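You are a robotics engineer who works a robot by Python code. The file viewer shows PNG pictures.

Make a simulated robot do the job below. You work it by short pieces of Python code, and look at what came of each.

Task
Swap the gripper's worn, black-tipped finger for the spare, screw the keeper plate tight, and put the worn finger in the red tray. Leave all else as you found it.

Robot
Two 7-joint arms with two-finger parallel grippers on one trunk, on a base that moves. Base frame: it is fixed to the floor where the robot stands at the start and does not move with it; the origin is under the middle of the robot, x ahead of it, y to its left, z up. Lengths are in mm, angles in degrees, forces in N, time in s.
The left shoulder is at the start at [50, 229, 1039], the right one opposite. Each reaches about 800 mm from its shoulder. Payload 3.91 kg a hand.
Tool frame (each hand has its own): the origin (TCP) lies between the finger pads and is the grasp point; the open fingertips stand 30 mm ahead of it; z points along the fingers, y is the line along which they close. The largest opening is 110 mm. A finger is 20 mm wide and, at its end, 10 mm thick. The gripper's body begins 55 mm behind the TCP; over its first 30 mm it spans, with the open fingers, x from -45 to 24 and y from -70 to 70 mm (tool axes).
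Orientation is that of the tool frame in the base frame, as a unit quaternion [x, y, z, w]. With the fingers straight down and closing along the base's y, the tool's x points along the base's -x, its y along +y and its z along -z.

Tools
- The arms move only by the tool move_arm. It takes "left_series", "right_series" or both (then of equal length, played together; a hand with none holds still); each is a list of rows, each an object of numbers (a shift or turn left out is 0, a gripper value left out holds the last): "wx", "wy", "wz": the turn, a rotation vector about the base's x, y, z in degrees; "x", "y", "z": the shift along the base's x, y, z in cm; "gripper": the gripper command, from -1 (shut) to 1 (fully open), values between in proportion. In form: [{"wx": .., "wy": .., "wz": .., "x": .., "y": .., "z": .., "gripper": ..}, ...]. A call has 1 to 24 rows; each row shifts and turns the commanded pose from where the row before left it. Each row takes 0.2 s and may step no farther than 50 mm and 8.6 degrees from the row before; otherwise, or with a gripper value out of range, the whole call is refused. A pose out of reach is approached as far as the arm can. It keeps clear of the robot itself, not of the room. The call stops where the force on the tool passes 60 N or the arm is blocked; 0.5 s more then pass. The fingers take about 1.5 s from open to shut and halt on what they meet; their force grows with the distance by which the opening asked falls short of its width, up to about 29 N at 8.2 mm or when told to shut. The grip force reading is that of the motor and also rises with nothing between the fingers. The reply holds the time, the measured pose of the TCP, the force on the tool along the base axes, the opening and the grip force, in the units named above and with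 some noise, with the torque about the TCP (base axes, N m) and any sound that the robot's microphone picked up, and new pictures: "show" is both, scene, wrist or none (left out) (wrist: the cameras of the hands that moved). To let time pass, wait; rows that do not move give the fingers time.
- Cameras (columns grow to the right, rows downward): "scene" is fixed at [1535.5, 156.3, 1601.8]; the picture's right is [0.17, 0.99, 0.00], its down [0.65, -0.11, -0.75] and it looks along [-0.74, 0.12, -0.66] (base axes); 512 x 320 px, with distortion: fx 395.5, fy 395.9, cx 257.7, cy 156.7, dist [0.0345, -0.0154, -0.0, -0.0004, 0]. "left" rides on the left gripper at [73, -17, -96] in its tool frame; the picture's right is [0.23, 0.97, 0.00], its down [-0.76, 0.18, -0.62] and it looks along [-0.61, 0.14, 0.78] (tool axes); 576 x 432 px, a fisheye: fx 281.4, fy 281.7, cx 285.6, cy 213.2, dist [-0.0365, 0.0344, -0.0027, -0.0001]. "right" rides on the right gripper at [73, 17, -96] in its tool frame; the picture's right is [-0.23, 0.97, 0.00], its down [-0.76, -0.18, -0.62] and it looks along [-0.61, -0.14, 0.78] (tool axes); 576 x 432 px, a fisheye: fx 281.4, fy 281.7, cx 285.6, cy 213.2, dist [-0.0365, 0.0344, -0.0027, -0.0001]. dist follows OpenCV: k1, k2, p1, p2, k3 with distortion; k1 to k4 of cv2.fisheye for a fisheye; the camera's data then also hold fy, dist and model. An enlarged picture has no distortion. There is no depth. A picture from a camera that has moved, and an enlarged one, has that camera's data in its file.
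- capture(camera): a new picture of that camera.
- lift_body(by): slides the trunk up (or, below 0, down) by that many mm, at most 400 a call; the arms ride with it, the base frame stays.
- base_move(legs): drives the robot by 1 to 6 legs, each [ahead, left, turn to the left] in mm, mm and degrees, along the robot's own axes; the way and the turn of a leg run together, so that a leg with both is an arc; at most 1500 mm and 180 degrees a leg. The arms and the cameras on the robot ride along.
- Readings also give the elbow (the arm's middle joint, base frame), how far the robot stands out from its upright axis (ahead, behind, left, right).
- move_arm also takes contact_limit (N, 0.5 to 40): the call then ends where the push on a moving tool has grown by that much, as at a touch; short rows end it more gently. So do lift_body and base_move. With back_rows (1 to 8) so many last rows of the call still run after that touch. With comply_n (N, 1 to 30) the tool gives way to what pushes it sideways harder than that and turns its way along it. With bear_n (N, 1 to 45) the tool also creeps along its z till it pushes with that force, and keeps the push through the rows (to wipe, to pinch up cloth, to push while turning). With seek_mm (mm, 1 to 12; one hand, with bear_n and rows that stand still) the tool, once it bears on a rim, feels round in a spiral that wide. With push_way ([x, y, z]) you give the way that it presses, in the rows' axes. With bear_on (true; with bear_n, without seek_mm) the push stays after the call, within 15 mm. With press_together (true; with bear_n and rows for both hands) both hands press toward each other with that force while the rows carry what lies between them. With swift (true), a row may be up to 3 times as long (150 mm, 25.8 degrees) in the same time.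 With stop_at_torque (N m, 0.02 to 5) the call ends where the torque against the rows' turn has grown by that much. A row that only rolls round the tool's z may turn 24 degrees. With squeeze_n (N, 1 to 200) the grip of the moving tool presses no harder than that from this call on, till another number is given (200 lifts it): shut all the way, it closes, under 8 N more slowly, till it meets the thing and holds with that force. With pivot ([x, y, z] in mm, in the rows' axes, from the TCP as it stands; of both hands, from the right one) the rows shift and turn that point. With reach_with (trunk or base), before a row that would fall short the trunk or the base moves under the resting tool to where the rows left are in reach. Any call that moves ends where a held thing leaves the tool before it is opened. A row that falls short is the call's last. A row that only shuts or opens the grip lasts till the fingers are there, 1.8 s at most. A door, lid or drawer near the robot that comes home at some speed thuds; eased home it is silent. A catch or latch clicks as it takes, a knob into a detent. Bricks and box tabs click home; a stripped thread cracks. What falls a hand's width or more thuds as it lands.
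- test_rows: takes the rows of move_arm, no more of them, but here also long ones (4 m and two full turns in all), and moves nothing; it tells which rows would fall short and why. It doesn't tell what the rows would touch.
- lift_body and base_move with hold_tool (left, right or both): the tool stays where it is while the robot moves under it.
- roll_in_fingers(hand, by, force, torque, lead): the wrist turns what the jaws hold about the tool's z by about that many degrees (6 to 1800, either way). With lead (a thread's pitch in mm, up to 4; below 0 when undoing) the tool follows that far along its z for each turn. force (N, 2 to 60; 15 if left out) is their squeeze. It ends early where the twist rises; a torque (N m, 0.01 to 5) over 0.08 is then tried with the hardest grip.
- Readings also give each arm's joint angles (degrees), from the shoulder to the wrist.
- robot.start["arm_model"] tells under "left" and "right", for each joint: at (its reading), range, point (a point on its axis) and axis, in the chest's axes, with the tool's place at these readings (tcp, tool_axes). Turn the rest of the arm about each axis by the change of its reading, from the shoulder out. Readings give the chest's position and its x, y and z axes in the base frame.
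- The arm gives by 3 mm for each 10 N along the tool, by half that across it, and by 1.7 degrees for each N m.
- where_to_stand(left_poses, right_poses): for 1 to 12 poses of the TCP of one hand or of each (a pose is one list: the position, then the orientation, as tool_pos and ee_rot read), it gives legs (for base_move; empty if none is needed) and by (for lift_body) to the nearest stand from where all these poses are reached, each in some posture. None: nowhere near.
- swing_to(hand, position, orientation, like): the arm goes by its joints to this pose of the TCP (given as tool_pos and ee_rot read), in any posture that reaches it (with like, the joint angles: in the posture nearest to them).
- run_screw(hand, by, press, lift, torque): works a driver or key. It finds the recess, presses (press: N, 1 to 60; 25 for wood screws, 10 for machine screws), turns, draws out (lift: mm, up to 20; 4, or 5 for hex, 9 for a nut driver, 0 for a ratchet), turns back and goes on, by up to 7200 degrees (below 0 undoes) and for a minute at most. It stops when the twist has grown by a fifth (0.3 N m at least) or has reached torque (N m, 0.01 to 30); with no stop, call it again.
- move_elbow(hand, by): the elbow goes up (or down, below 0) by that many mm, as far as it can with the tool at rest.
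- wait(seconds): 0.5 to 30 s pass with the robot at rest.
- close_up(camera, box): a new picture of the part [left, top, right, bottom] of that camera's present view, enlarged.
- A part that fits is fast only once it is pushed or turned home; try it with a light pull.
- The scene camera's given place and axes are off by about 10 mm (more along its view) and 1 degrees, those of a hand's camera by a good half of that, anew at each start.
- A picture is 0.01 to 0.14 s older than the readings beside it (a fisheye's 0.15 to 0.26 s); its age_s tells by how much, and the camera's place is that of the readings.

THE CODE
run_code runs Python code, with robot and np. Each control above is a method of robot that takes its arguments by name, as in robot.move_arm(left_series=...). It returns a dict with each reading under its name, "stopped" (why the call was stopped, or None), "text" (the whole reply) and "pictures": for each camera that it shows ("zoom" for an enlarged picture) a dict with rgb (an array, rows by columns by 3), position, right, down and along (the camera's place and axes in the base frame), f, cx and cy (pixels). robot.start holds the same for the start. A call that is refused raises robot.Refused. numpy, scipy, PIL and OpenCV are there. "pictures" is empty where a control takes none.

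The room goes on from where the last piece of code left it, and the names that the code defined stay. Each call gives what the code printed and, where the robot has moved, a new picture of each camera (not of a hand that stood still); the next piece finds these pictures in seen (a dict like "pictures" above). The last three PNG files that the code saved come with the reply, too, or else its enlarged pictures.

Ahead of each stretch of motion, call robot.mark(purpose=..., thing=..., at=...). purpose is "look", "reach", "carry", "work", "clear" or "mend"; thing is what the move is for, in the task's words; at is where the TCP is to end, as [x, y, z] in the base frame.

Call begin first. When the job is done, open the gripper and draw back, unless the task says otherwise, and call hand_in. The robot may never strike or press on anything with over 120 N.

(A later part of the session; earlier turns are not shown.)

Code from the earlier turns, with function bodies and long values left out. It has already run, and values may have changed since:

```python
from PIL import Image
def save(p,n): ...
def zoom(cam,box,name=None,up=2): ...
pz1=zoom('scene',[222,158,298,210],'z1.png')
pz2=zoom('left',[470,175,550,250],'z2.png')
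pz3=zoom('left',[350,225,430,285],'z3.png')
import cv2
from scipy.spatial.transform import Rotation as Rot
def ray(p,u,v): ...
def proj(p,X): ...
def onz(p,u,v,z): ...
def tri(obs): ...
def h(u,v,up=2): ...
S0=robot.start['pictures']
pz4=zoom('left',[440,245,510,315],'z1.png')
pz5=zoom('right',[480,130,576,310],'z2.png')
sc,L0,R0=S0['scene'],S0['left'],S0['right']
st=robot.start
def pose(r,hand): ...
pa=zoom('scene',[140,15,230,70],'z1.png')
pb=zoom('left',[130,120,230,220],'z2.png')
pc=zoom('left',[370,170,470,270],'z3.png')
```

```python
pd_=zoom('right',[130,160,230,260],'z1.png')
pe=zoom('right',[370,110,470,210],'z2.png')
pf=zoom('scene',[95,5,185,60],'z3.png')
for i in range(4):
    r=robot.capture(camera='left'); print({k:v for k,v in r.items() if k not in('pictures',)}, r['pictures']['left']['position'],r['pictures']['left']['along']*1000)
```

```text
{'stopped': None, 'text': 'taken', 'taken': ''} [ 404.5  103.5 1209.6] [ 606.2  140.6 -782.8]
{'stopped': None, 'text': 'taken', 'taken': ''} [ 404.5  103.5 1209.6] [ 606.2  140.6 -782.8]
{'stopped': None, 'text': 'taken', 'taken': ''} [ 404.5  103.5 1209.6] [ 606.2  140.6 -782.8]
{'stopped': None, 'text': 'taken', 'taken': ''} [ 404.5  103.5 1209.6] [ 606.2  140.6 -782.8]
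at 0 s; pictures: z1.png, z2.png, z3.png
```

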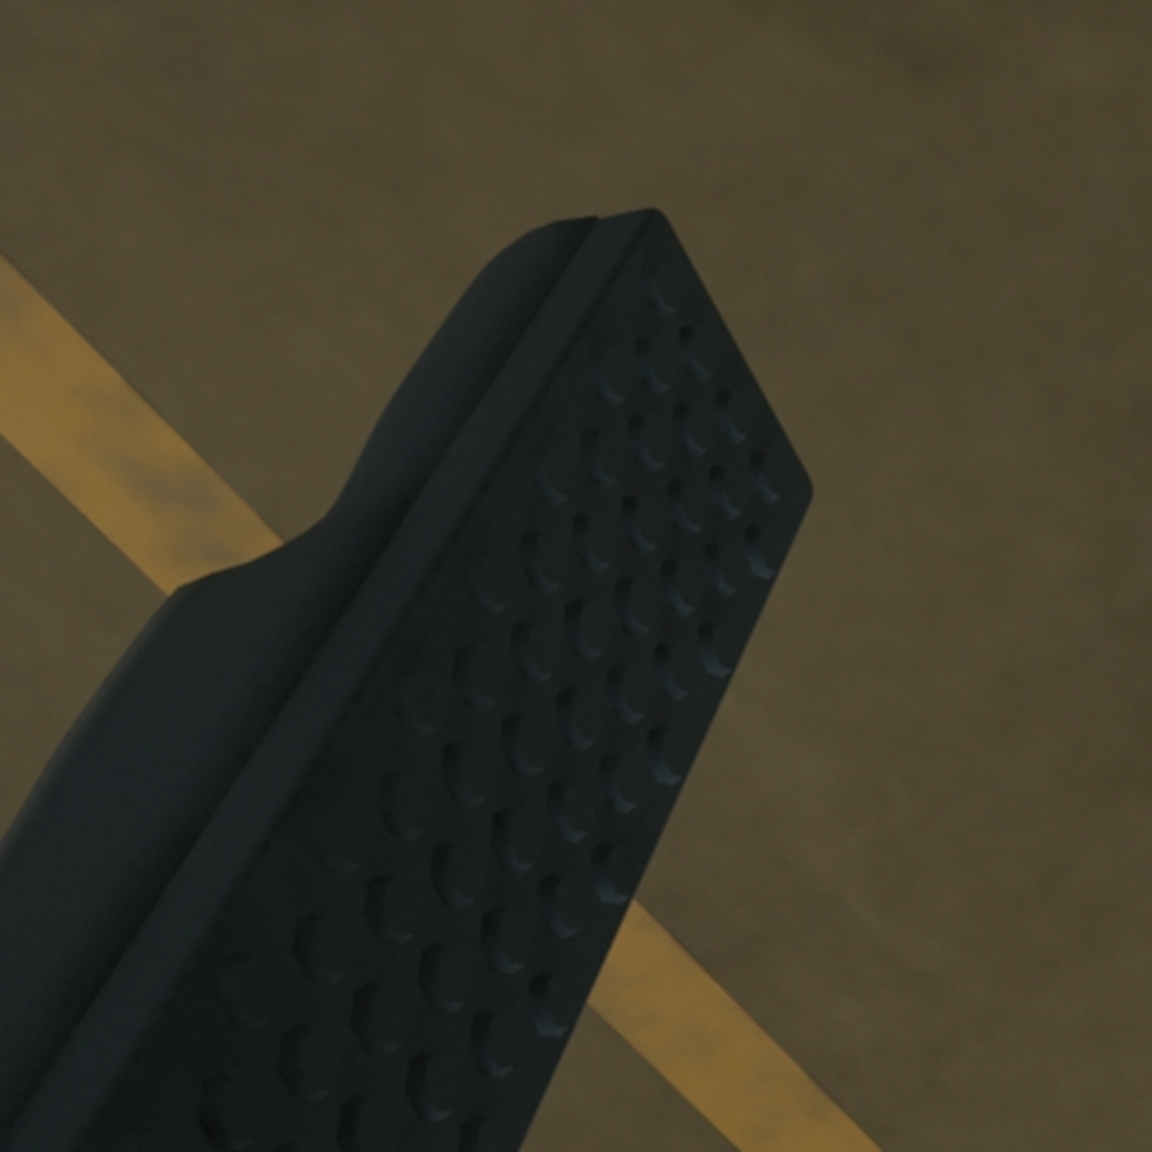

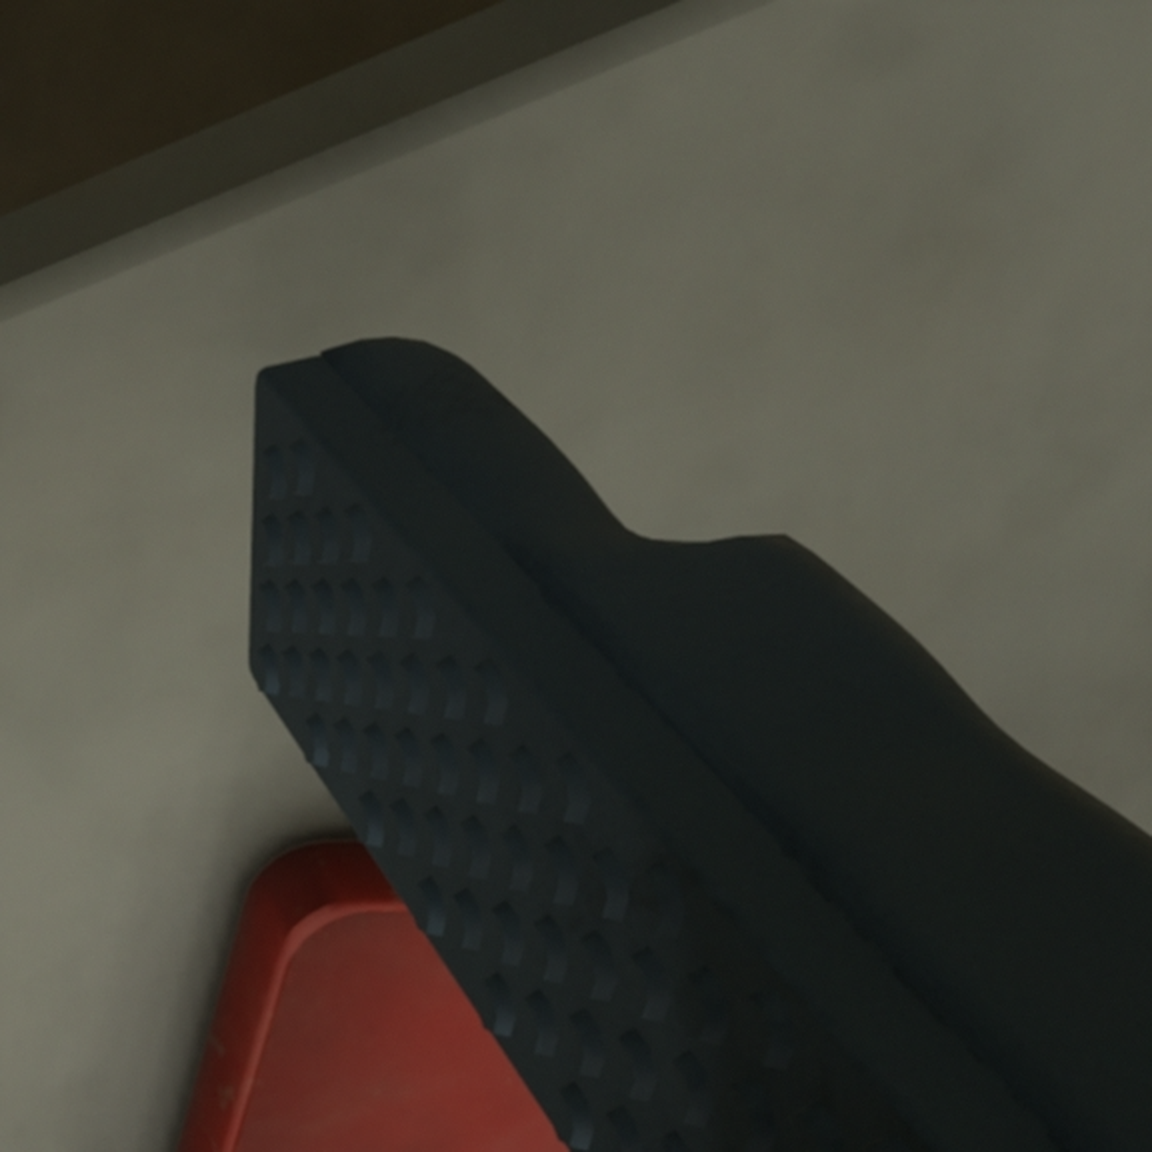

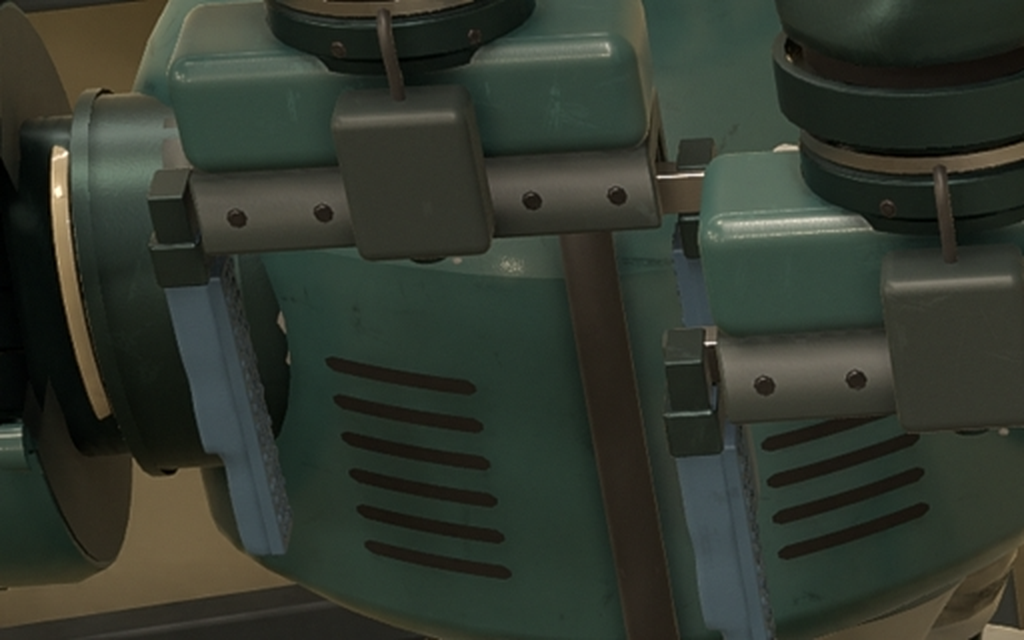

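```python
def mont(ps,name,cols=2):
    W=max(p['rgb'].shape[1] for p in ps);H=max(p['rgb'].shape[0] for p in ps)
    rows=(len(ps)+cols-1)//cols
    im=Image.new('RGB',(W*cols,H*rows))
    for i,p in enumerate(ps): im.paste(Image.fromarray(p['rgb']),((i%cols)*W,(i//cols)*H))
    im.save(name)
def zc(cam,u,v,s=48,name=None):
    W,H=(512,320) if cam=='scene' else (576,432)
    sx,sy=(s,s*5/8) if cam=='scene' else (s,s)
    return zoom(cam,[int(max(0,u-sx)),int(max(0,v-sy)),int(min(W,u+sx)),int(min(H,v+sy))],name)
m1=[zc('left',200,50,30),zc('right',305,140,30),zc('left',290,268,30),zc('left',550,115,25)]
mont(m1,'z1.png')
m2=[zc('scene',155,135,40),zc('scene',330,110,40),zc('scene',230,225,45),zc('scene',290,215,45)]
mont(m2,'z2.png')
m3=[zc('left',180,285,62),zc('left',460,316,45),zc('right',128,307,45),zc('right',437,270,62)]
mont(m3,'z3.png')
```

```text
at 0 s; pictures: z1.png, z2.png, z3.png
```

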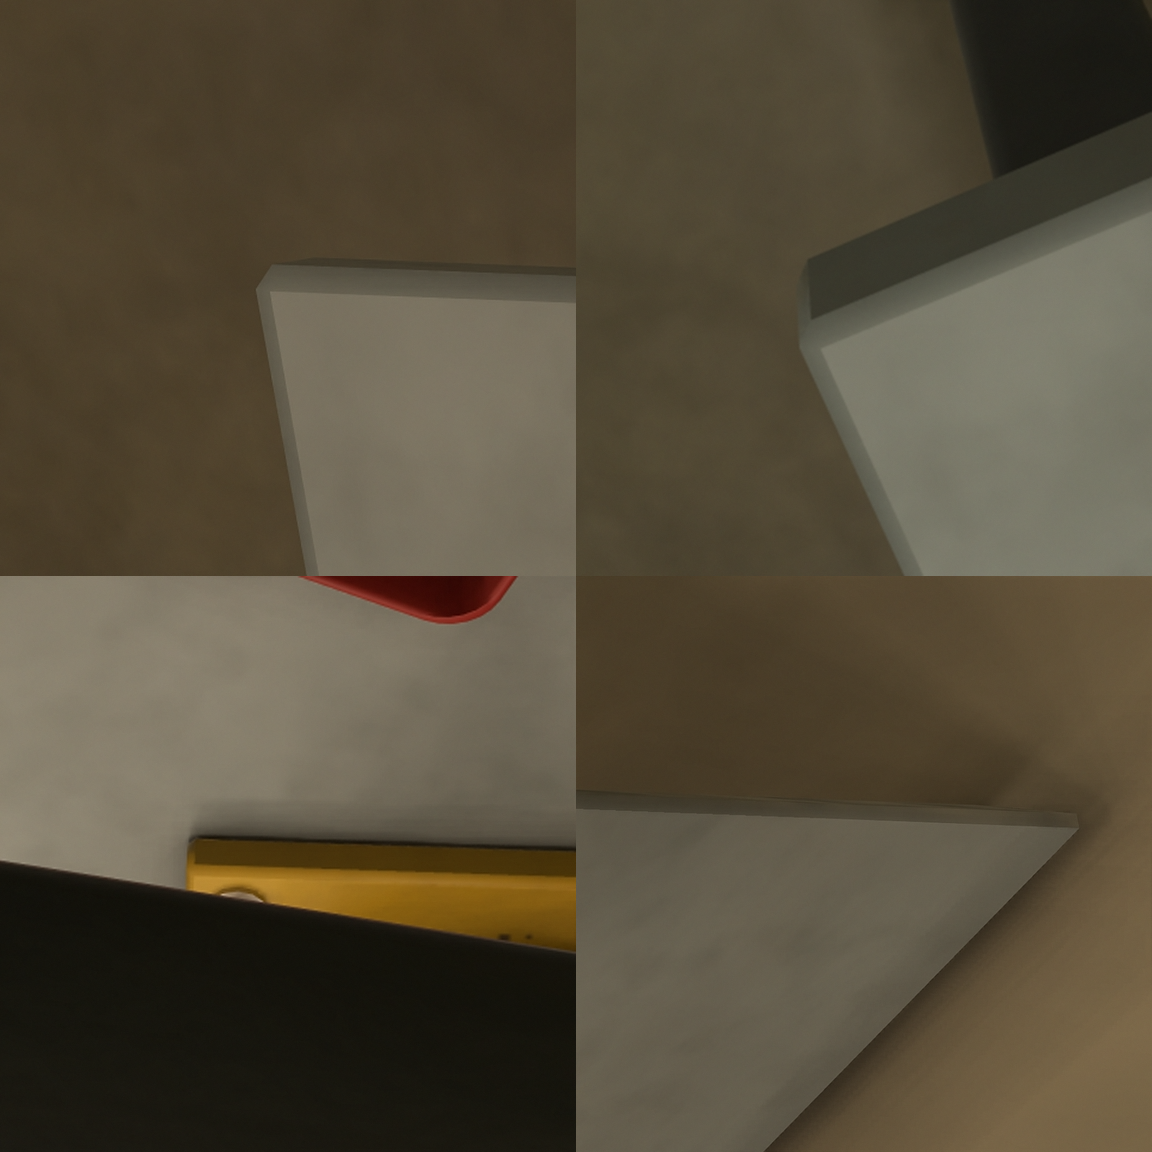

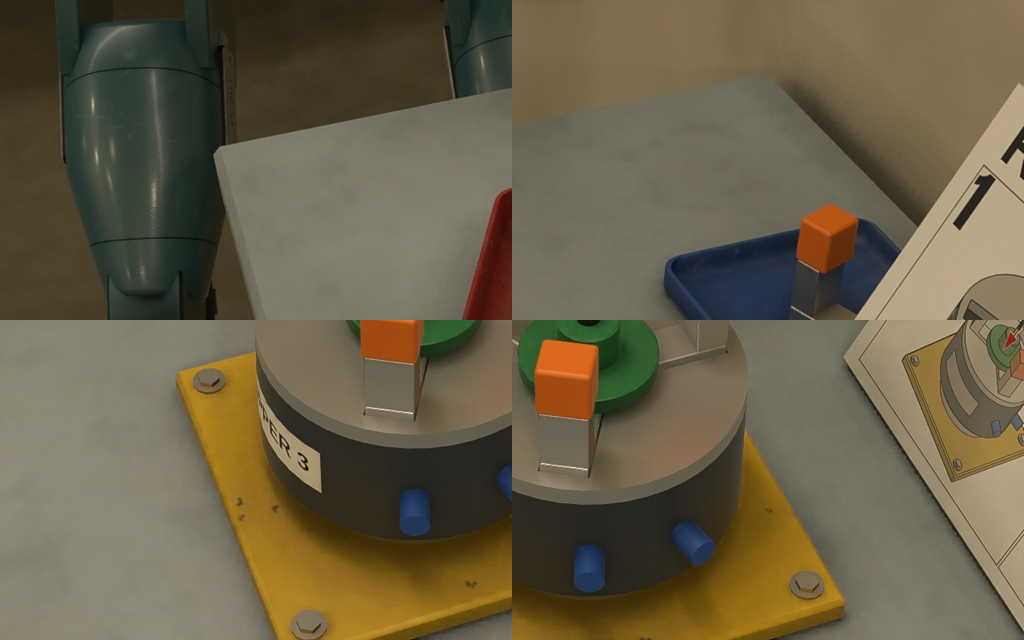

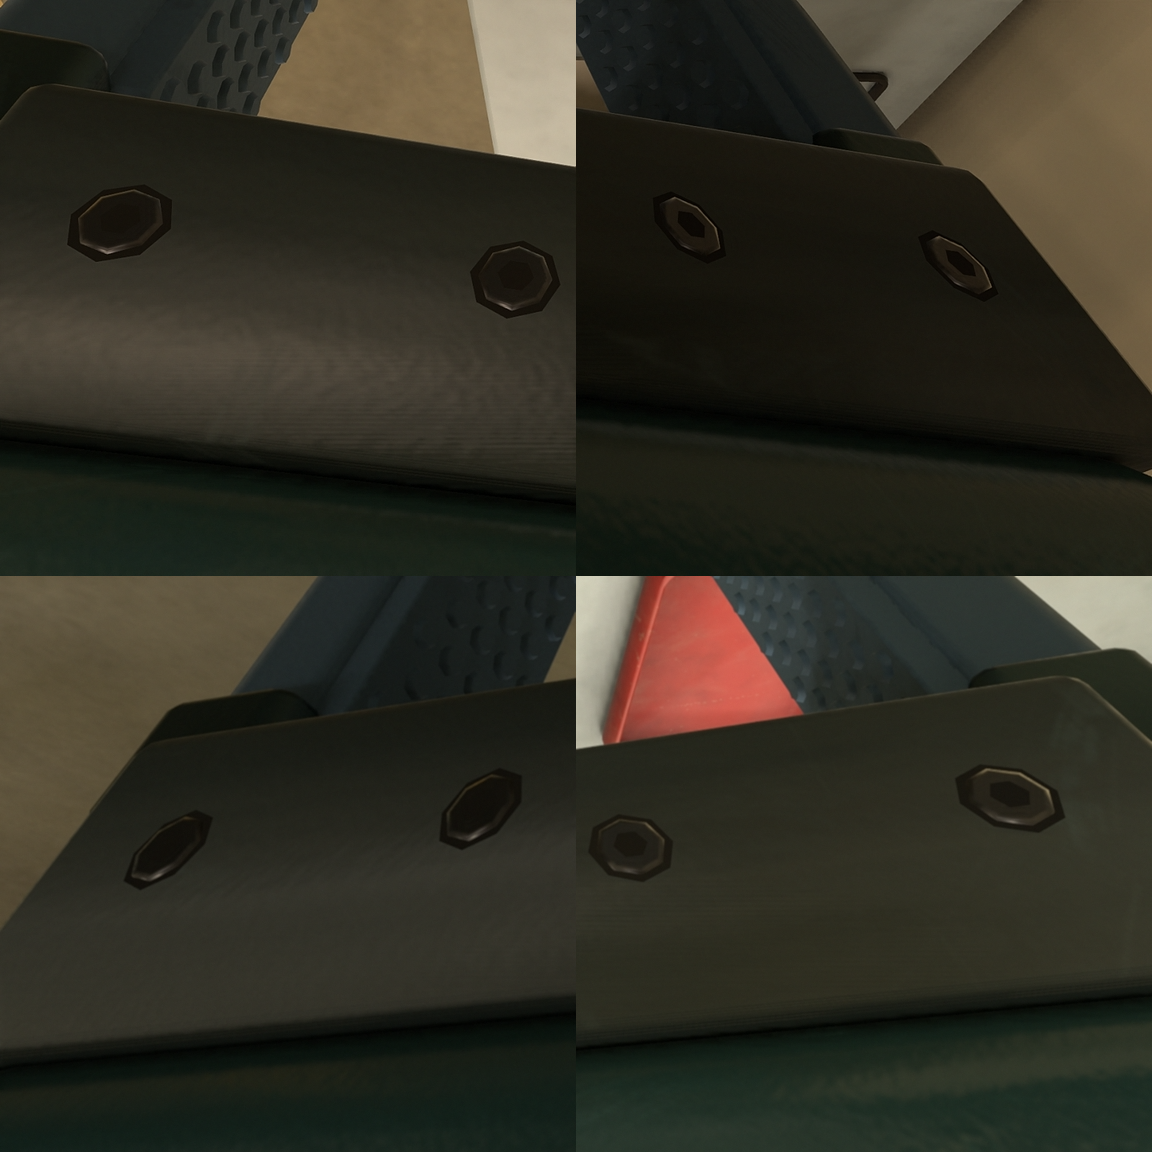

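```python
from scipy.optimize import least_squares
def camR(p):
    M=np.stack([p['right'],p['down'],p['along']],1); U,_,Vt=np.linalg.svd(M); return U@Vt
def mountR(s):
    al=np.array([-0.6066,0.1412*s,0.7824]); al/=np.linalg.norm(al); r=np.cross(al,[0,0,1.]); r/=np.linalg.norm(r); d=np.cross(al,r); return np.stack([r,d,al],1)
MOUNT={'left':(np.array([73.2,-16.8,-95.5]),mountR(1)),'right':(np.array([73.2,16.8,-95.5]),mountR(-1))}
print(MOUNT)
def toolpose(hand,p):
    t,Rm=MOUNT[hand]; Rt=camR(p)@Rm.T; return p['position']-Rt@t,Rt
for hd in ('left','right'): print(toolpose(hd,S0[hd])[0],Rot.from_matrix(toolpose(hd,S0[hd])[1]).as_quat()*1000)
def cdir(p,u,v):
    o,d=ray(p,u,v); return np.linalg.solve(np.stack([p['right'],p['down'],p['along']],1),d)
CAL={c:np.zeros(6) for c in('scene','left','right')}
def truecam(c,p,cal=None):
    x=(cal or CAL)[c]; R_=camR(p); return p['position']+R_@x[3:],R_@Rot.from_rotvec(np.radians(x[:3])).as_matrix()
def cor(c,p):
    o,R_=truecam(c,p); q=dict(p); q.update(position=o,right=R_[:,0],down=R_[:,1],along=R_[:,2]); return q
OBS=[];PAR={};PRI=[]
def ob(c,p,uv,pt,sig=0.3):
    OBS.append((c,p['position'].copy(),camR(p),cdir(p,*uv),pt,sig))
    if isinstance(pt,str) and pt not in PAR: PAR[pt]=onz(cor(c,p),*uv,850.)
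def solve(verbose=True):
    keys=list(PAR); sizes=[len(PAR[k]) for k in keys]
    x0=np.concatenate([CAL[c] for c in CAL]+[PAR[k] for k in keys])
    def unpack(x):
        cal={c:x[6*i:6*i+6] for i,c in enumerate(CAL)};P={};j=18
        for k,s in zip(keys,sizes): P[k]=x[j:j+s];j+=s
        return cal,P
    def res(x,det=False):
        cal,P=unpack(x);out=[];D=[]
        dR={c:Rot.from_rotvec(np.radians(cal[c][:3])).as_matrix() for c in cal}
        for c,o,R_,d,pt,sig in OBS:
            X=P[pt] if isinstance(pt,str) else pt(P)
            Xc=dR[c].T@(R_.T@(X-o)-cal[c][3:])
            e=Xc-d*(Xc@d)/(d@d); out.append(e/sig); D.append((c,pt if isinstance(pt,str) else 'f',round(float(np.linalg.norm(e)),2)))
        if det: return D
        out.append(cal['scene']/[1,1,1,10,10,20])
        for c in('left','right'): out.append(cal[c]/[.6,.6,.6,6,6,8])
        for f in PRI: out.append(np.atleast_1d(f(P)))
        return np.concatenate(out)
    s=least_squares(res,x0,loss='soft_l1',f_scale=2,x_scale='jac')
    cal,P=unpack(s.x);CAL.update(cal);PAR.update(P)
    cov=np.linalg.pinv(s.jac.T@s.jac);sc_,sP=unpack(np.sqrt(np.diag(cov)))
    if verbose:
        for c in CAL: print(c,CAL[c],'+-',sc_[c])
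        for k in PAR: print(k,PAR[k],'+-',sP[k])
        print(res(s.x,True))
def tp(hand,p,f):
    t,Rt=toolpose(hand,p)
    return lambda P: t+Rt@np.array(f(P),float)
PAR['tip']=np.array([10,55,30.]); PRI.append(lambda P:(P['tip']-[10,55,30])/[.7,.7,.7])
PAR['bs']=np.array([20,24,45,-65.]); PRI.append(lambda P:(P['bs']-[20,24,45,-65])/20)
def tipf(hand,p,sx,sy,w=110): return tp(hand,p,lambda P:[sx*P['tip'][0],sy*(P['tip'][1]-55+w/2),P['tip'][2]])
def bsf(hand,p,i): return tp(hand,p,lambda P:[P['bs'][0],[-P['bs'][2],-P['bs'][1],P['bs'][1],P['bs'][2]][i],P['bs'][3]])
ob('left',pb,h(831,316),tipf('left',L0,1,-1),.15);ob('left',pb,h(824,642),tipf('left',L0,-1,-1),.15)
ob('left',pc,h(343,224),tipf('left',L0,1,1),.15);ob('left',pc,h(197,473),tipf('left',L0,-1,1),.15)
ob('right',pd_,h(660,205),tipf('right',R0,1,-1),.15);ob('right',pd_,h(816,492),tipf('right',R0,-1,-1),.15)
ob('right',pe,h(256,369),tipf('right',R0,1,1),.15);ob('right',pe,h(249,672),tipf('right',R0,-1,1),.15)
for i,(k,uv) in enumerate([(0,(119,221)),(0,(515,277)),(1,(691-576,226)),(1,(961-576,265))]): ob('left',m3[k],uv,bsf('left',L0,i),.15)
for i,(k,uv) in enumerate([(2,(166,848-576)),(2,(480,807-576)),(3,(630-576,845-576)),(3,(1011-576,794-576))]): ob('right',m3[k],uv,bsf('right',R0,i),.15)
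ob('scene',pa,h(271,623),tipf('left',L0,-1,-1),.7);ob('scene',pa,h(729,589),tipf('left',L0,-1,1),.7);ob('scene',pf,h(283,554),tipf('right',R0,-1,-1),.7)
for n,a_,b_ in [('wb1',(615,127),(340,455)),('wb2',(778,87),(614,464)),('wb3',(845,195),(540,647))]:
    ob('scene',pz1,h(*a_),n,.4);ob('left',pz3,h(*b_),n,.4)
ob('left',m1[0],(270,292),'tc1',.5);ob('right',m1[1],(820-576,349),'tc1',.5);ob('scene',m2[0],(220,147),'tc1',.8)
ob('left',m1[3],(1077-576,828-576),'tc2',1.5);ob('scene',m2[1],(765-512,74),'tc2',2)
ob('left',pz4,h(543,460),'kb',1);ob('right',pz5,h(897,577),'kb',1)
ob('left',pz2,h(393,556),'sp1',.5);ob('right',pz5,h(991,238),'sp1',.5);ob('scene',m2[1],(792-512,305),'sp1',.7)
ob('left',pz2,h(348,682),'sp2',.5);ob('right',pz5,h(984,315),'sp2',.5)
ob('left',pz2,h(488,536),'sp3',.5);ob('right',pz5,h(1074,201),'sp3',.5)
ob('left',pz3,h(514,836),'bd',1);ob('scene',m2[3],(845-512,356-320),'bd',1)
PRI.append(lambda P:[(P['wb1'][2]-P['wb2'][2])/.1,(P['wb1'][2]-P['wb3'][2])/.1,(P['tc1'][2]-P['tc2'][2])/1,(P['tc1'][2]+3-P['kb'][2])/1.5,(P['sp1'][2]-P['sp2'][2])/.1,(P['sp1'][2]-P['sp3'][2])/.1])
solve()
```

```text
{'left': (array([ 73.2, -16.8, -95.5]), array([[ 0.23, -0.76, -0.61],
       [ 0.97,  0.18,  0.14],
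       [-0.  , -0.62,  0.78]])), 'right': (array([ 73.2,  16.8, -95.5]), array([[-0.23, -0.76, -0.61],
       [ 0.97, -0.18, -0.14],
       [ 0.  , -0.62,  0.78]]))}
[ 477.65  120.23 1114.05] [  -0.37 1000.     -0.66   -0.22]
[ 351.73  -11.92 1113.41] [   0.37 1000.      0.68    0.2 ]
scene [ 1.38 -0.13 -0.09  2.12 -5.46 -2.74] +- [0.29 0.21 0.11 4.2  5.75 5.69]
left [ 0.32 -0.97 -0.2  -7.12  1.18  0.22] +- [0.26 0.07 0.06 0.21 0.78 1.07]
right [-0.02 -0.82 -0.07  0.83  4.85  4.16] +- [0.25 0.06 0.06 0.14 0.74 1.05]
tip [ 9.8  56.04 30.04] +- [0.09 0.35 0.69]
bs [ 23.27  25.3   46.16 -64.68] +- [0.46 0.24 0.42 0.9 ]
wb1 [709.97 324.98 868.39] +- [1.65 1.07 1.75]
wb2 [702.39 364.64 868.39] +- [1.63 1.23 1.75]
wb3 [741.35 372.03 868.4 ] +- [1.77 1.26 1.75]
tc1 [451.96 -18.76 846.32] +- [1.12 0.49 1.53]
tc2 [327.22 626.81 846.31] +- [2.07 3.42 1.83]
kb [760.73 665.98 849.78] +- [3.57 4.6  2.16]
sp1 [568.51 562.94 862.01] +- [1.33 2.37 1.89]
sp2 [603.32 583.48 862.01] +- [1.53 2.54 1.89]
sp3 [558.87 579.07 862.01] +- [1.33 2.52 1.89]
bd [803.64 404.46 851.21] +- [2.24 1.59 2.29]
[('left', 'f', 0.03), ('left', 'f', 0.04), ('left', 'f', 0.05), ('left', 'f', 0.04), ('right', 'f', 0.02), ('right', 'f', 0.04), ('right', 'f', 0.03), ('right', 'f', 0.05), ('left', 'f', 0.01), ('left', 'f', 0.06), ('left', 'f', 0.03), ('left', 'f', 0.04), ('right', 'f', 0.03), ('right', 'f', 0.04), ('right', 'f', 0.06), ('right', 'f', 0.05), ('scene', 'f', 0.49), ('scene', 'f', 0.29), ('scene', 'f', 0.24), ('scene', 'wb1', 0.06), ('left', 'wb1', 0.06), ('scene', 'wb2', 0.1), ('left', 'wb2', 0.13), ('scene', 'wb3', 0.14), ('left', 'wb3', 0.19), ('left', 'tc1', 0.13), ('right', 'tc1', 0.16), ('scene', 'tc1', 0.17), ('left', 'tc2', 0.64), ('scene', 'tc2', 1.2), ('left', 'kb', 0.93), ('right', 'kb', 1.12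), ('left', 'sp1', 0.06), ('right', 'sp1', 0.09), ('scene', 'sp1', 0.21), ('left', 'sp2', 0.13), ('right', 'sp2', 0.16), ('left', 'sp3', 0.09), ('right', 'sp3', 0.09), ('left', 'bd', 0.52), ('scene', 'bd', 0.52)]
at 0 s; pictures: none, as the robot has not moved
```

```python
def Z(c,p,uv,z): return onz(cor(c,p),*uv,z)
T=846.3
for n,c,p,uv,dz in [('e1','left',L0,(218,262),0),('e1s','scene',sc,(197,319),0),('wall','scene',sc,(511,278),0),
   ('keyshort','right',pz5,h(800,593),2.5),('keybend','right',pz5,h(897,577),2.5),('keylong','right',pz5,h(813,696),2.5),('boardfootback','right',pz5,h(691,607),2),
   ('red','left',L0,(304,185),3),('blue','left',L0,(503,212),3),('b1','scene',m2[2],(209,380-320),12),('b2','scene',m2[2],(309,625-320),12),('b3','scene',m2[3],(807-512,584-320),12),('b4','left',pz3,h(90,790),12)]:
    print(n,Z(c,p,uv,T+dz))
for z in (940,950,960,970,980,990): print(z,Z('scene',pz1,h(489,315),z), Z('scene',pz1,h(462,315),z),Z('scene',pz1,h(515,315),z))
for z in (1050,1100,1150): print('board top',z,Z('scene',sc,(368,98),z),Z('scene',sc,(511,221),z))
pk=zc('right',565,232,16,'z1.png')
zoom('scene',[100,60,240,230],'z2.png')
zoom('scene',[400,220,512,320],'z3.png')
print(Z('scene',sc,(158,216),0))
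```

```text
e1 [839.16  49.99 846.3 ]
e1s [1112.12  104.49  846.3 ]
wall [1127.08  785.91  846.3 ]
keyshort [765.64 634.8  848.8 ]
keybend [763.81 669.88 848.8 ]
keylong [848.71 687.8  848.8 ]
boardfootback [765.48 593.46 848.3 ]
red [625.61 168.5  849.3 ]
blue [578.99 583.81 849.3 ]
b1 [826.1  181.44 858.3 ]
b2 [969.19 209.09 858.3 ]
b3 [941.43 352.04 858.3 ]
b4 [801.35 324.89 858.3 ]
940 [841.26 273.83 940.  ] [840.39 268.55 940.  ] [842.11 278.91 940.  ]
950 [851.64 272.1  950.  ] [850.78 266.9  950.  ] [852.47 277.11 950.  ]
960 [862.02 270.38 960.  ] [861.18 265.25 960.  ] [862.84 275.31 960.  ]
970 [872.4  268.65 970.  ] [871.57 263.61 970.  ] [873.21 273.51 970.  ]
980 [882.78 266.93 980.  ] [881.96 261.96 980.  ] [883.58 271.71 980.  ]
990 [893.16 265.2  990.  ] [892.36 260.32 990.  ] [893.94 269.91 990.  ]
board top 1050 [ 675.88  599.85 1050.  ] [1127.93  695.39 1050.  ]
board top 1100 [ 752.84  560.3  1100.  ] [1164.37  647.27 1100.  ]
board top 1150 [ 829.8   520.74 1150.  ] [1200.8   599.15 1150.  ]
[  26.2  -136.59    0.  ]
at 0 s; pictures: z1.png, z2.png, z3.png
```

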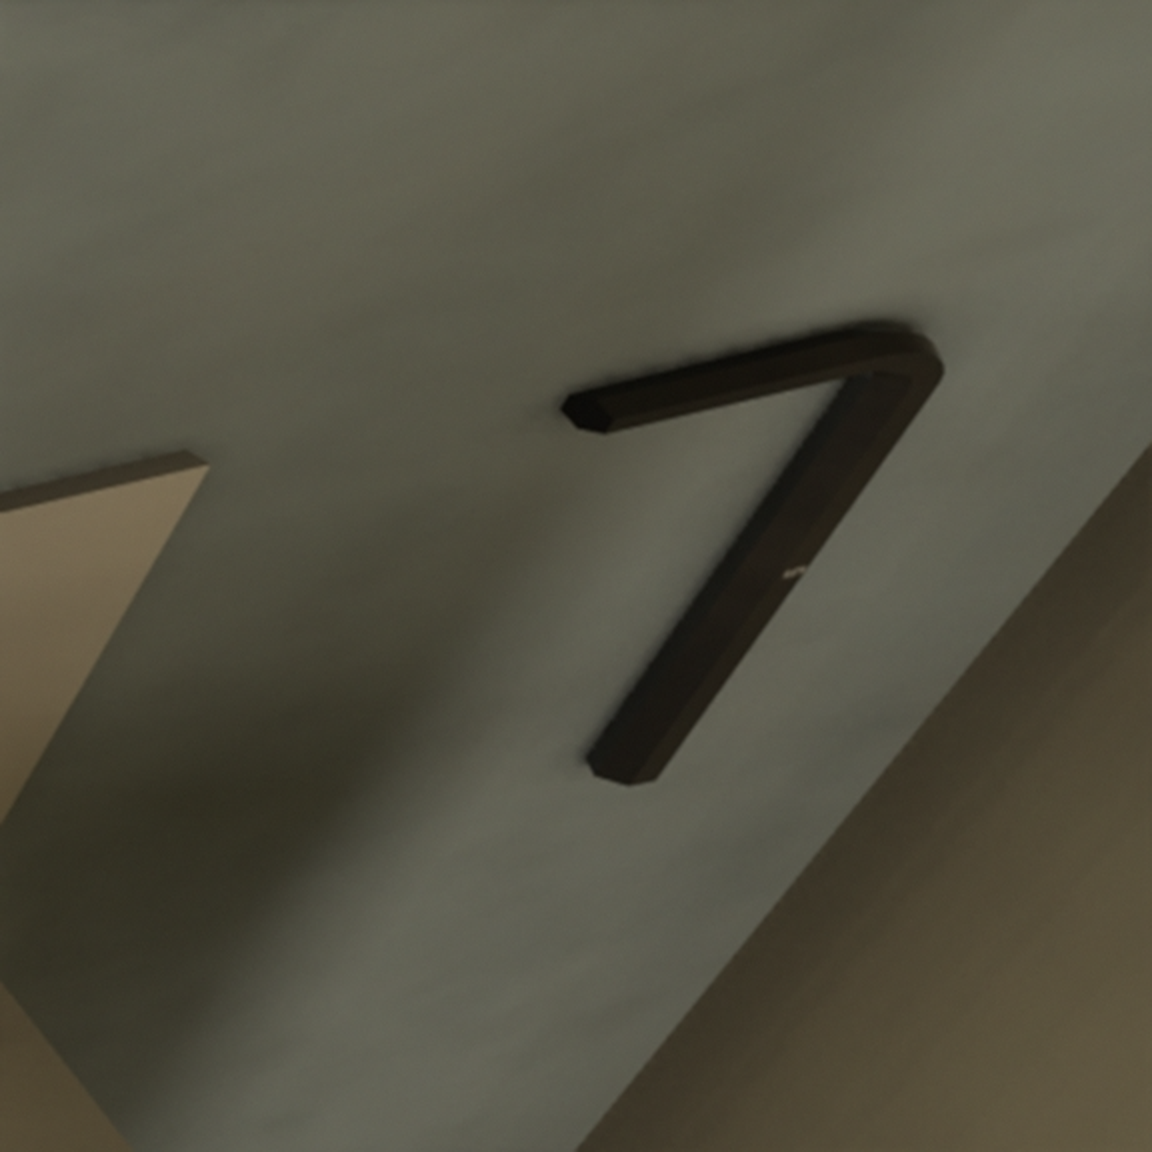

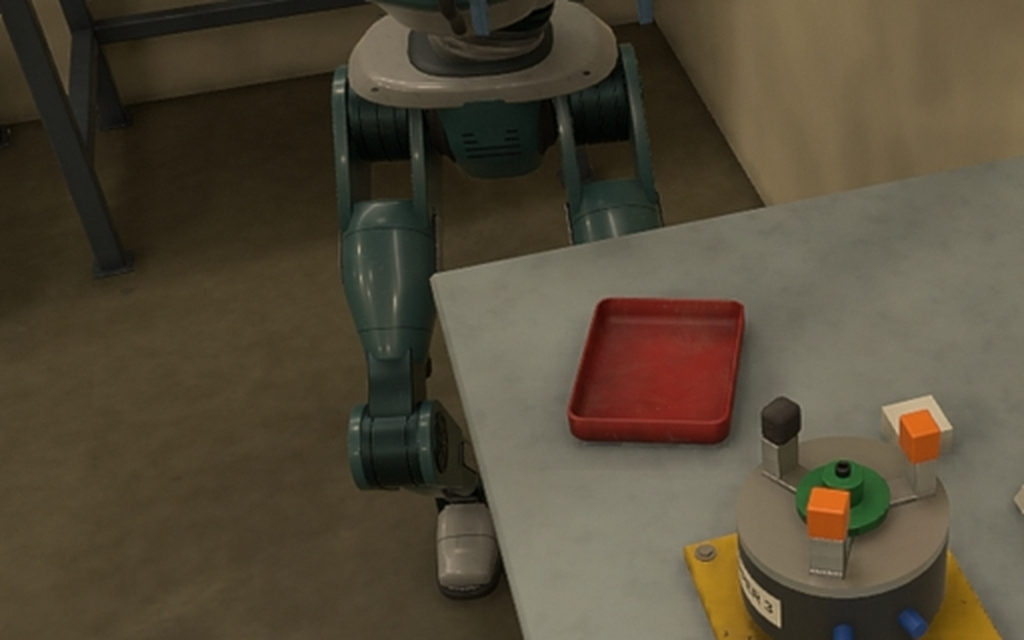

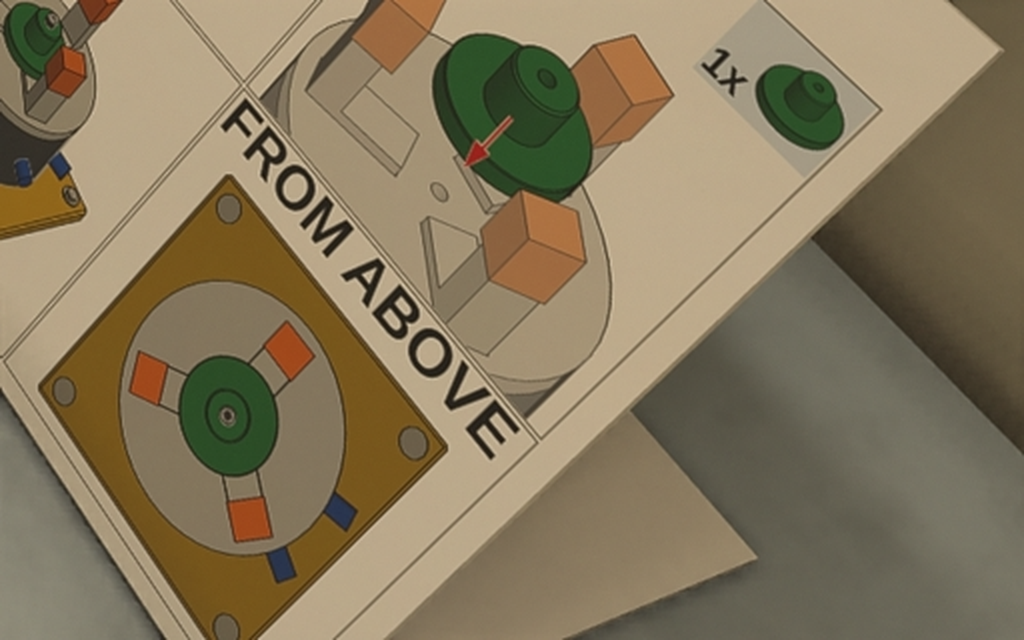

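```python
TH=np.radians(10.9);U=np.array([np.cos(TH),np.sin(TH),0]);V=np.array([-np.sin(TH),np.cos(TH),0]);O=np.array([452,-18.8,0])
def tab(X): X=np.array(X,float)-O; return np.array([X@U,X@V,X[2]])
def wor(u,v,z): return O+u*U+v*V+[0,0,z]
prob=zoom('scene',[100,60,240,230])
for uv in [(662,35),(760,200)]: print('wall floor',tab(Z('scene',prob,h(*uv),0)))
for uv in [(423,2),(419,48)]: print('wall floor L',tab(Z('left',L0,uv,0)))
def ony(c,p,uv,y):
    o,d=ray(cor(c,p),*uv); return o+d*(y-o[1])/d[1]
def sym(p,a,b):
    best=min(((np.linalg.norm((ony('scene',p,a,-y)-ony('scene',p,b,y))[[0,2]]),y) for y in np.arange(20,300,.5)))
    return ony('scene',p,a,-best[1]),best
print('plate screws',sym(prob,h(374,90),h(586,72)))
print('plate front',ony('scene',prob,h(485,103),0))
print('hip outer',sym(prob,h(335,90),h(636,62)))
print('thigh top',sym(prob,h(385,203),h(612,183)))
for y in(-130,-150): print('knee',ony('scene',prob,h(395,440),y),'foot',ony('scene',prob,h(465,585),y))
pl=zoom('right',[270,0,500,150],'z1.png')
pr=zoom('scene',[20,0,280,130],'z2.png')
pl2=zoom('right',[160,0,290,80],'z3.png')
for n,uv in [('legfoot',(311,66)),('legfoot2',(427,27))]: print(n,tab(Z('right',R0,uv,0)))
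for n,uv in [('legfoot',(276,36)),('legfoot2',(408,50))]: print(n,tab(Z('left',L0,uv,0)))
```

```text
wall floor [-1977.63   664.3      0.  ]
wall floor [-1247.04   665.28     0.  ]
wall floor L [-219.7   671.38    0.  ]
wall floor L [ -6.36 681.15   0.  ]
plate screws (array([ -23.91, -118.5 ,  771.83]), (np.float64(4.745225144274913), np.float64(118.5)))
plate front [-27.51   0.   742.12]
hip outer (array([-107.47, -177.5 ,  731.05]), (np.float64(15.995852804145718), np.float64(177.5)))
thigh top (array([ -15.82, -133.5 ,  626.93]), (np.float64(1.4990042018237202), np.float64(133.5)))
knee [ 255.89 -130.    492.34] foot [  66.52 -130.     47.51]
knee [ 167.31 -150.    415.05] foot [ -35.18 -150.    -60.59]
legfoot [39.37 66.21  0.  ]
legfoot2 [ 29.93 620.54   0.  ]
legfoot [17.04 64.01  0.  ]
legfoot2 [ 13.73 630.04   0.  ]
at 0 s; pictures: z1.png, z2.png, z3.png
```

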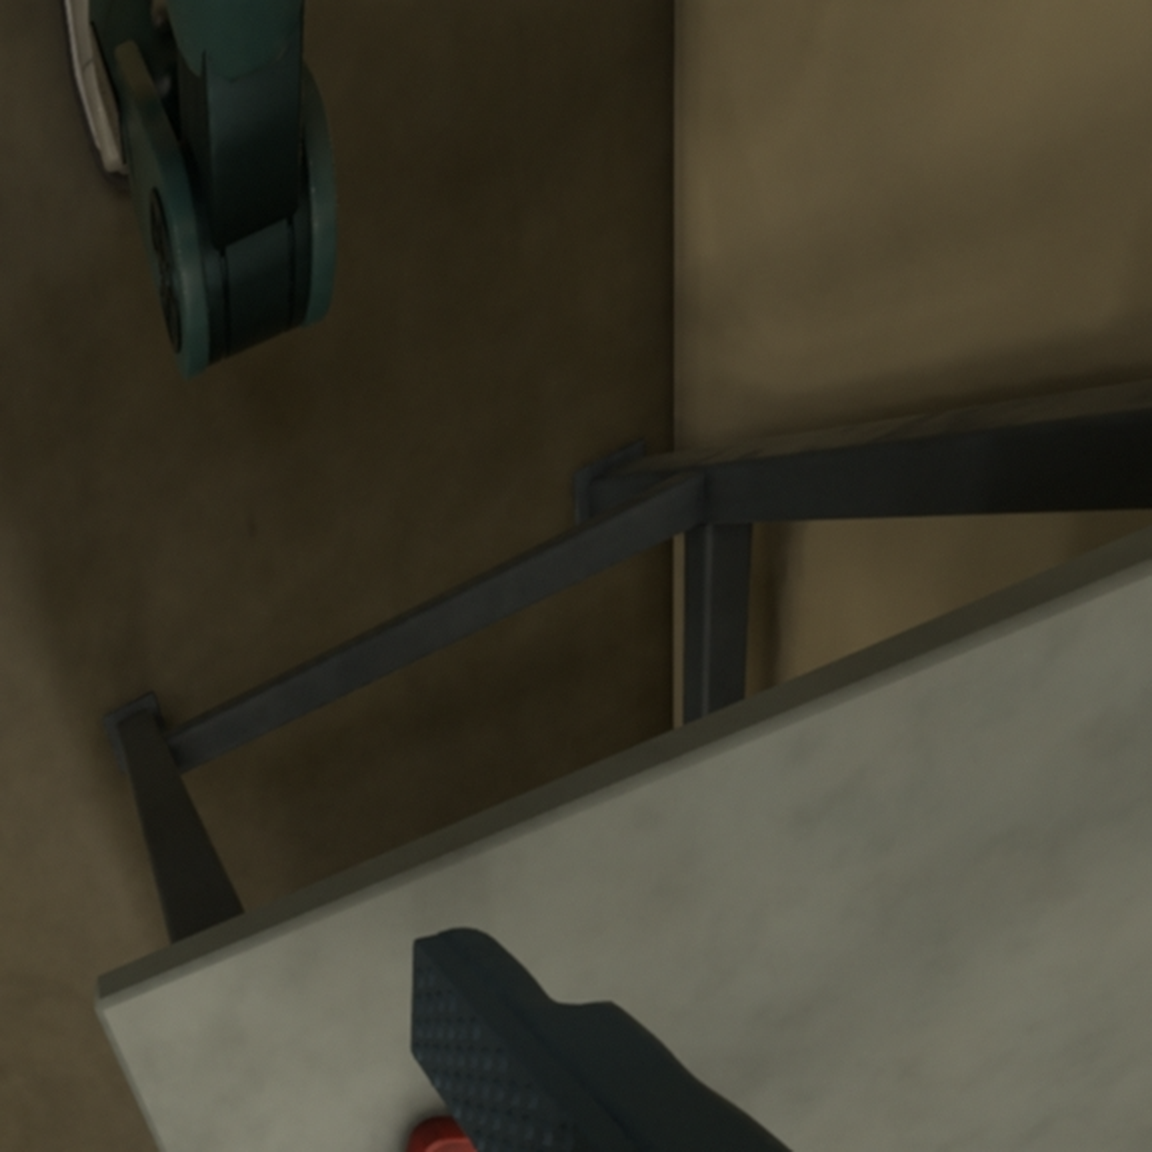

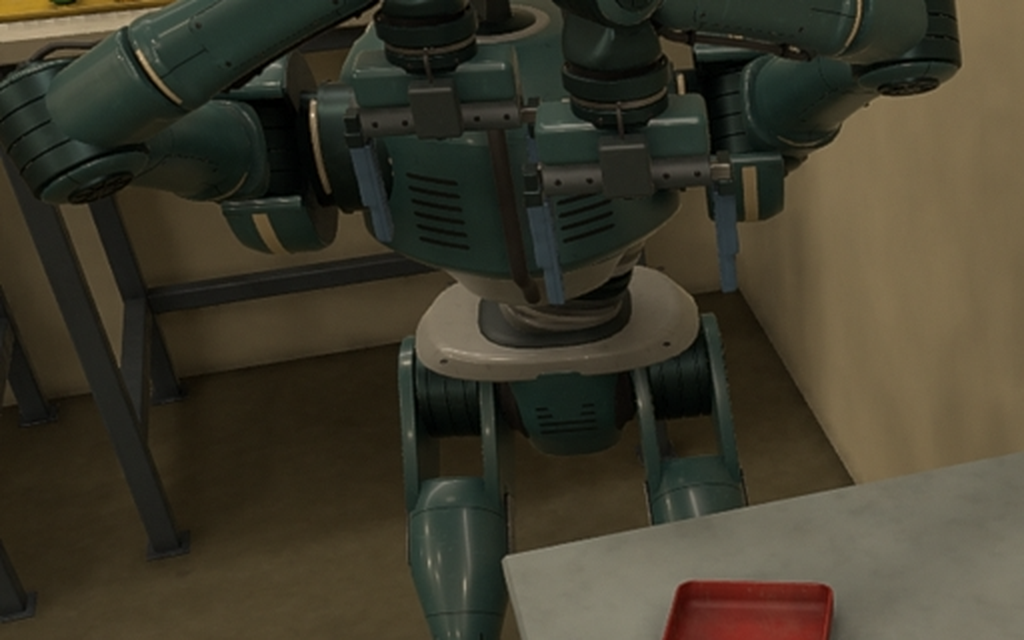

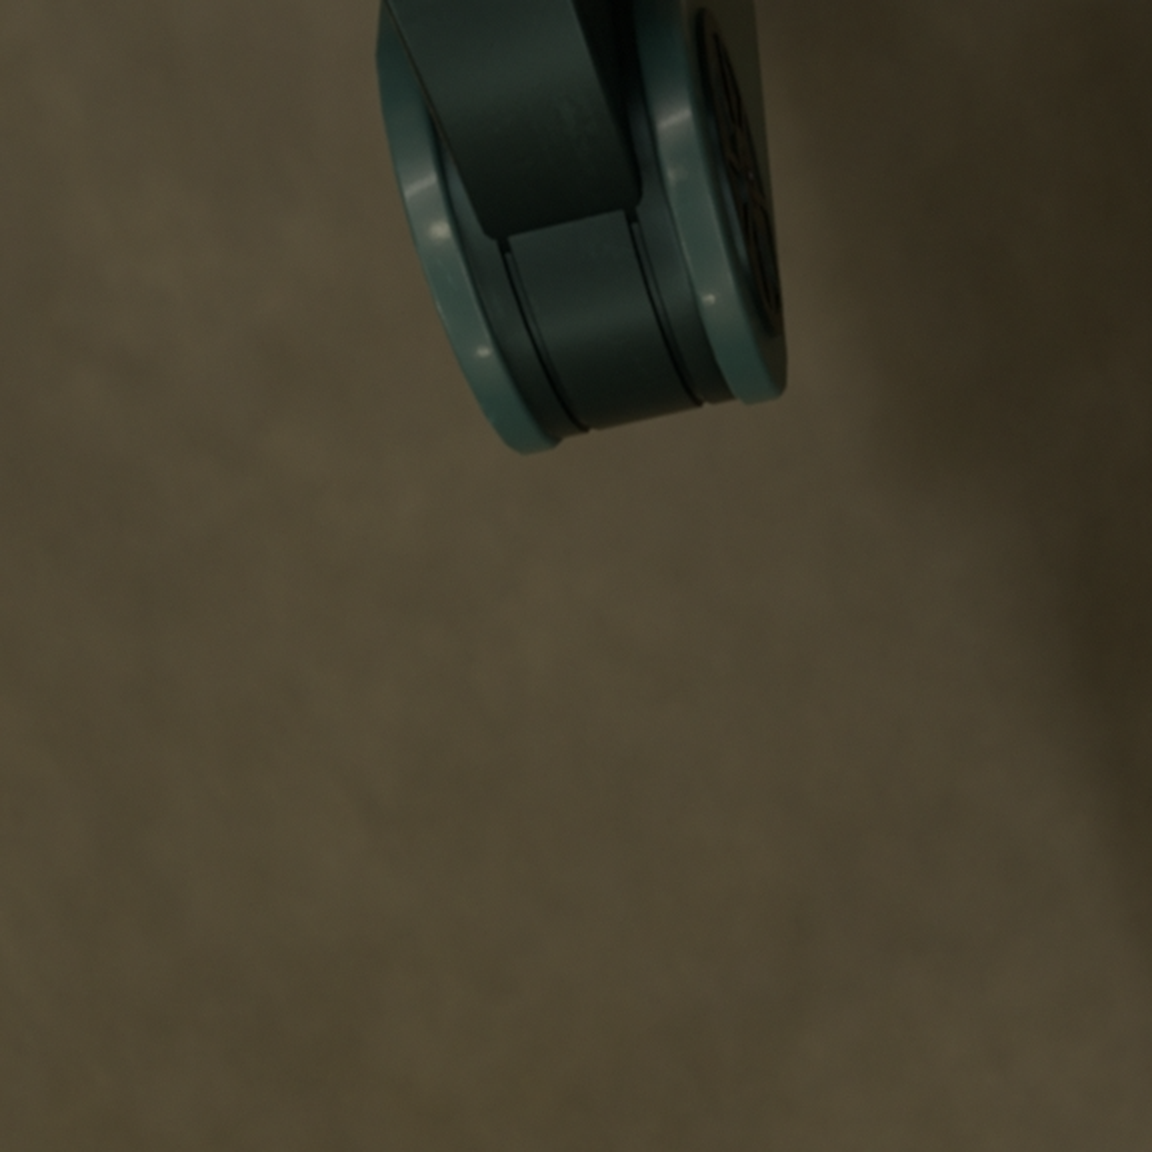

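```python
robot.mark(purpose='reach',thing='hex key',at=[765,642,877])
r=robot.lift_body(by=190); print(r['text'])
LOG=[r]
S1={c:robot.capture(camera=c)['pictures'][c] for c in('scene','left','right')}
for hd in ('left','right'): print(toolpose(hd,S1[hd])[0])
prob1=zoom('scene',[90,20,250,230],'z1.png')
pl1=zoom('right',[170,0,460,150],'z2.png')
```

```text
time_s: 2.9
left_tool_pos: [477.4, 120.5, 1304.6]
left_ee_rot: [0.0, 1.0, 0.0, 0.0]
left_ft_force: [-0.4, 0.6, -0.7]
left_moment: [-0.01, 0.02, 0.0]
left_gripper_width: 110.2
left_grasp_force: 0.1
left_joint angles: [123.2, 23.6, -92.2, 73.0, -63.3, 109.0, -126.6]
left_elbow: [296.2, 335.6, 1391.0]
right_tool_pos: [352.4, -11.0, 1303.6]
right_ee_rot: [0.001, 1.0, -0.001, 0.0]
right_ft_force: [0.4, 0.2, 0.1]
right_moment: [-0.02, 0.04, -0.01]
right_gripper_width: 110.2
right_grasp_force: 0.0
right_joint angles: [113.6, 12.6, -67.7, 90.7, -64.1, 115.0, -91.3]
right_elbow: [330.7, -278.5, 1358.6]
trunk travel left (down, up): [-449.0, 54.0]
robot x, y, heading: [-0.1, 1.5, -0.2]
stands out: [525.0, 295.0, 398.0, 343.0]
chest position: [0.2, 0.2, 1228.4]
chest axes: [[1.0, 0.0, -0.0001], [0.0, 1.0, 0.0], [0.0001, 0.0, 1.0]]
[ 478.15  119.47 1303.46]
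[ 353.6   -12.07 1303.83]
at 3 s; pictures: scene, right, left, z1.png, z2.png
```

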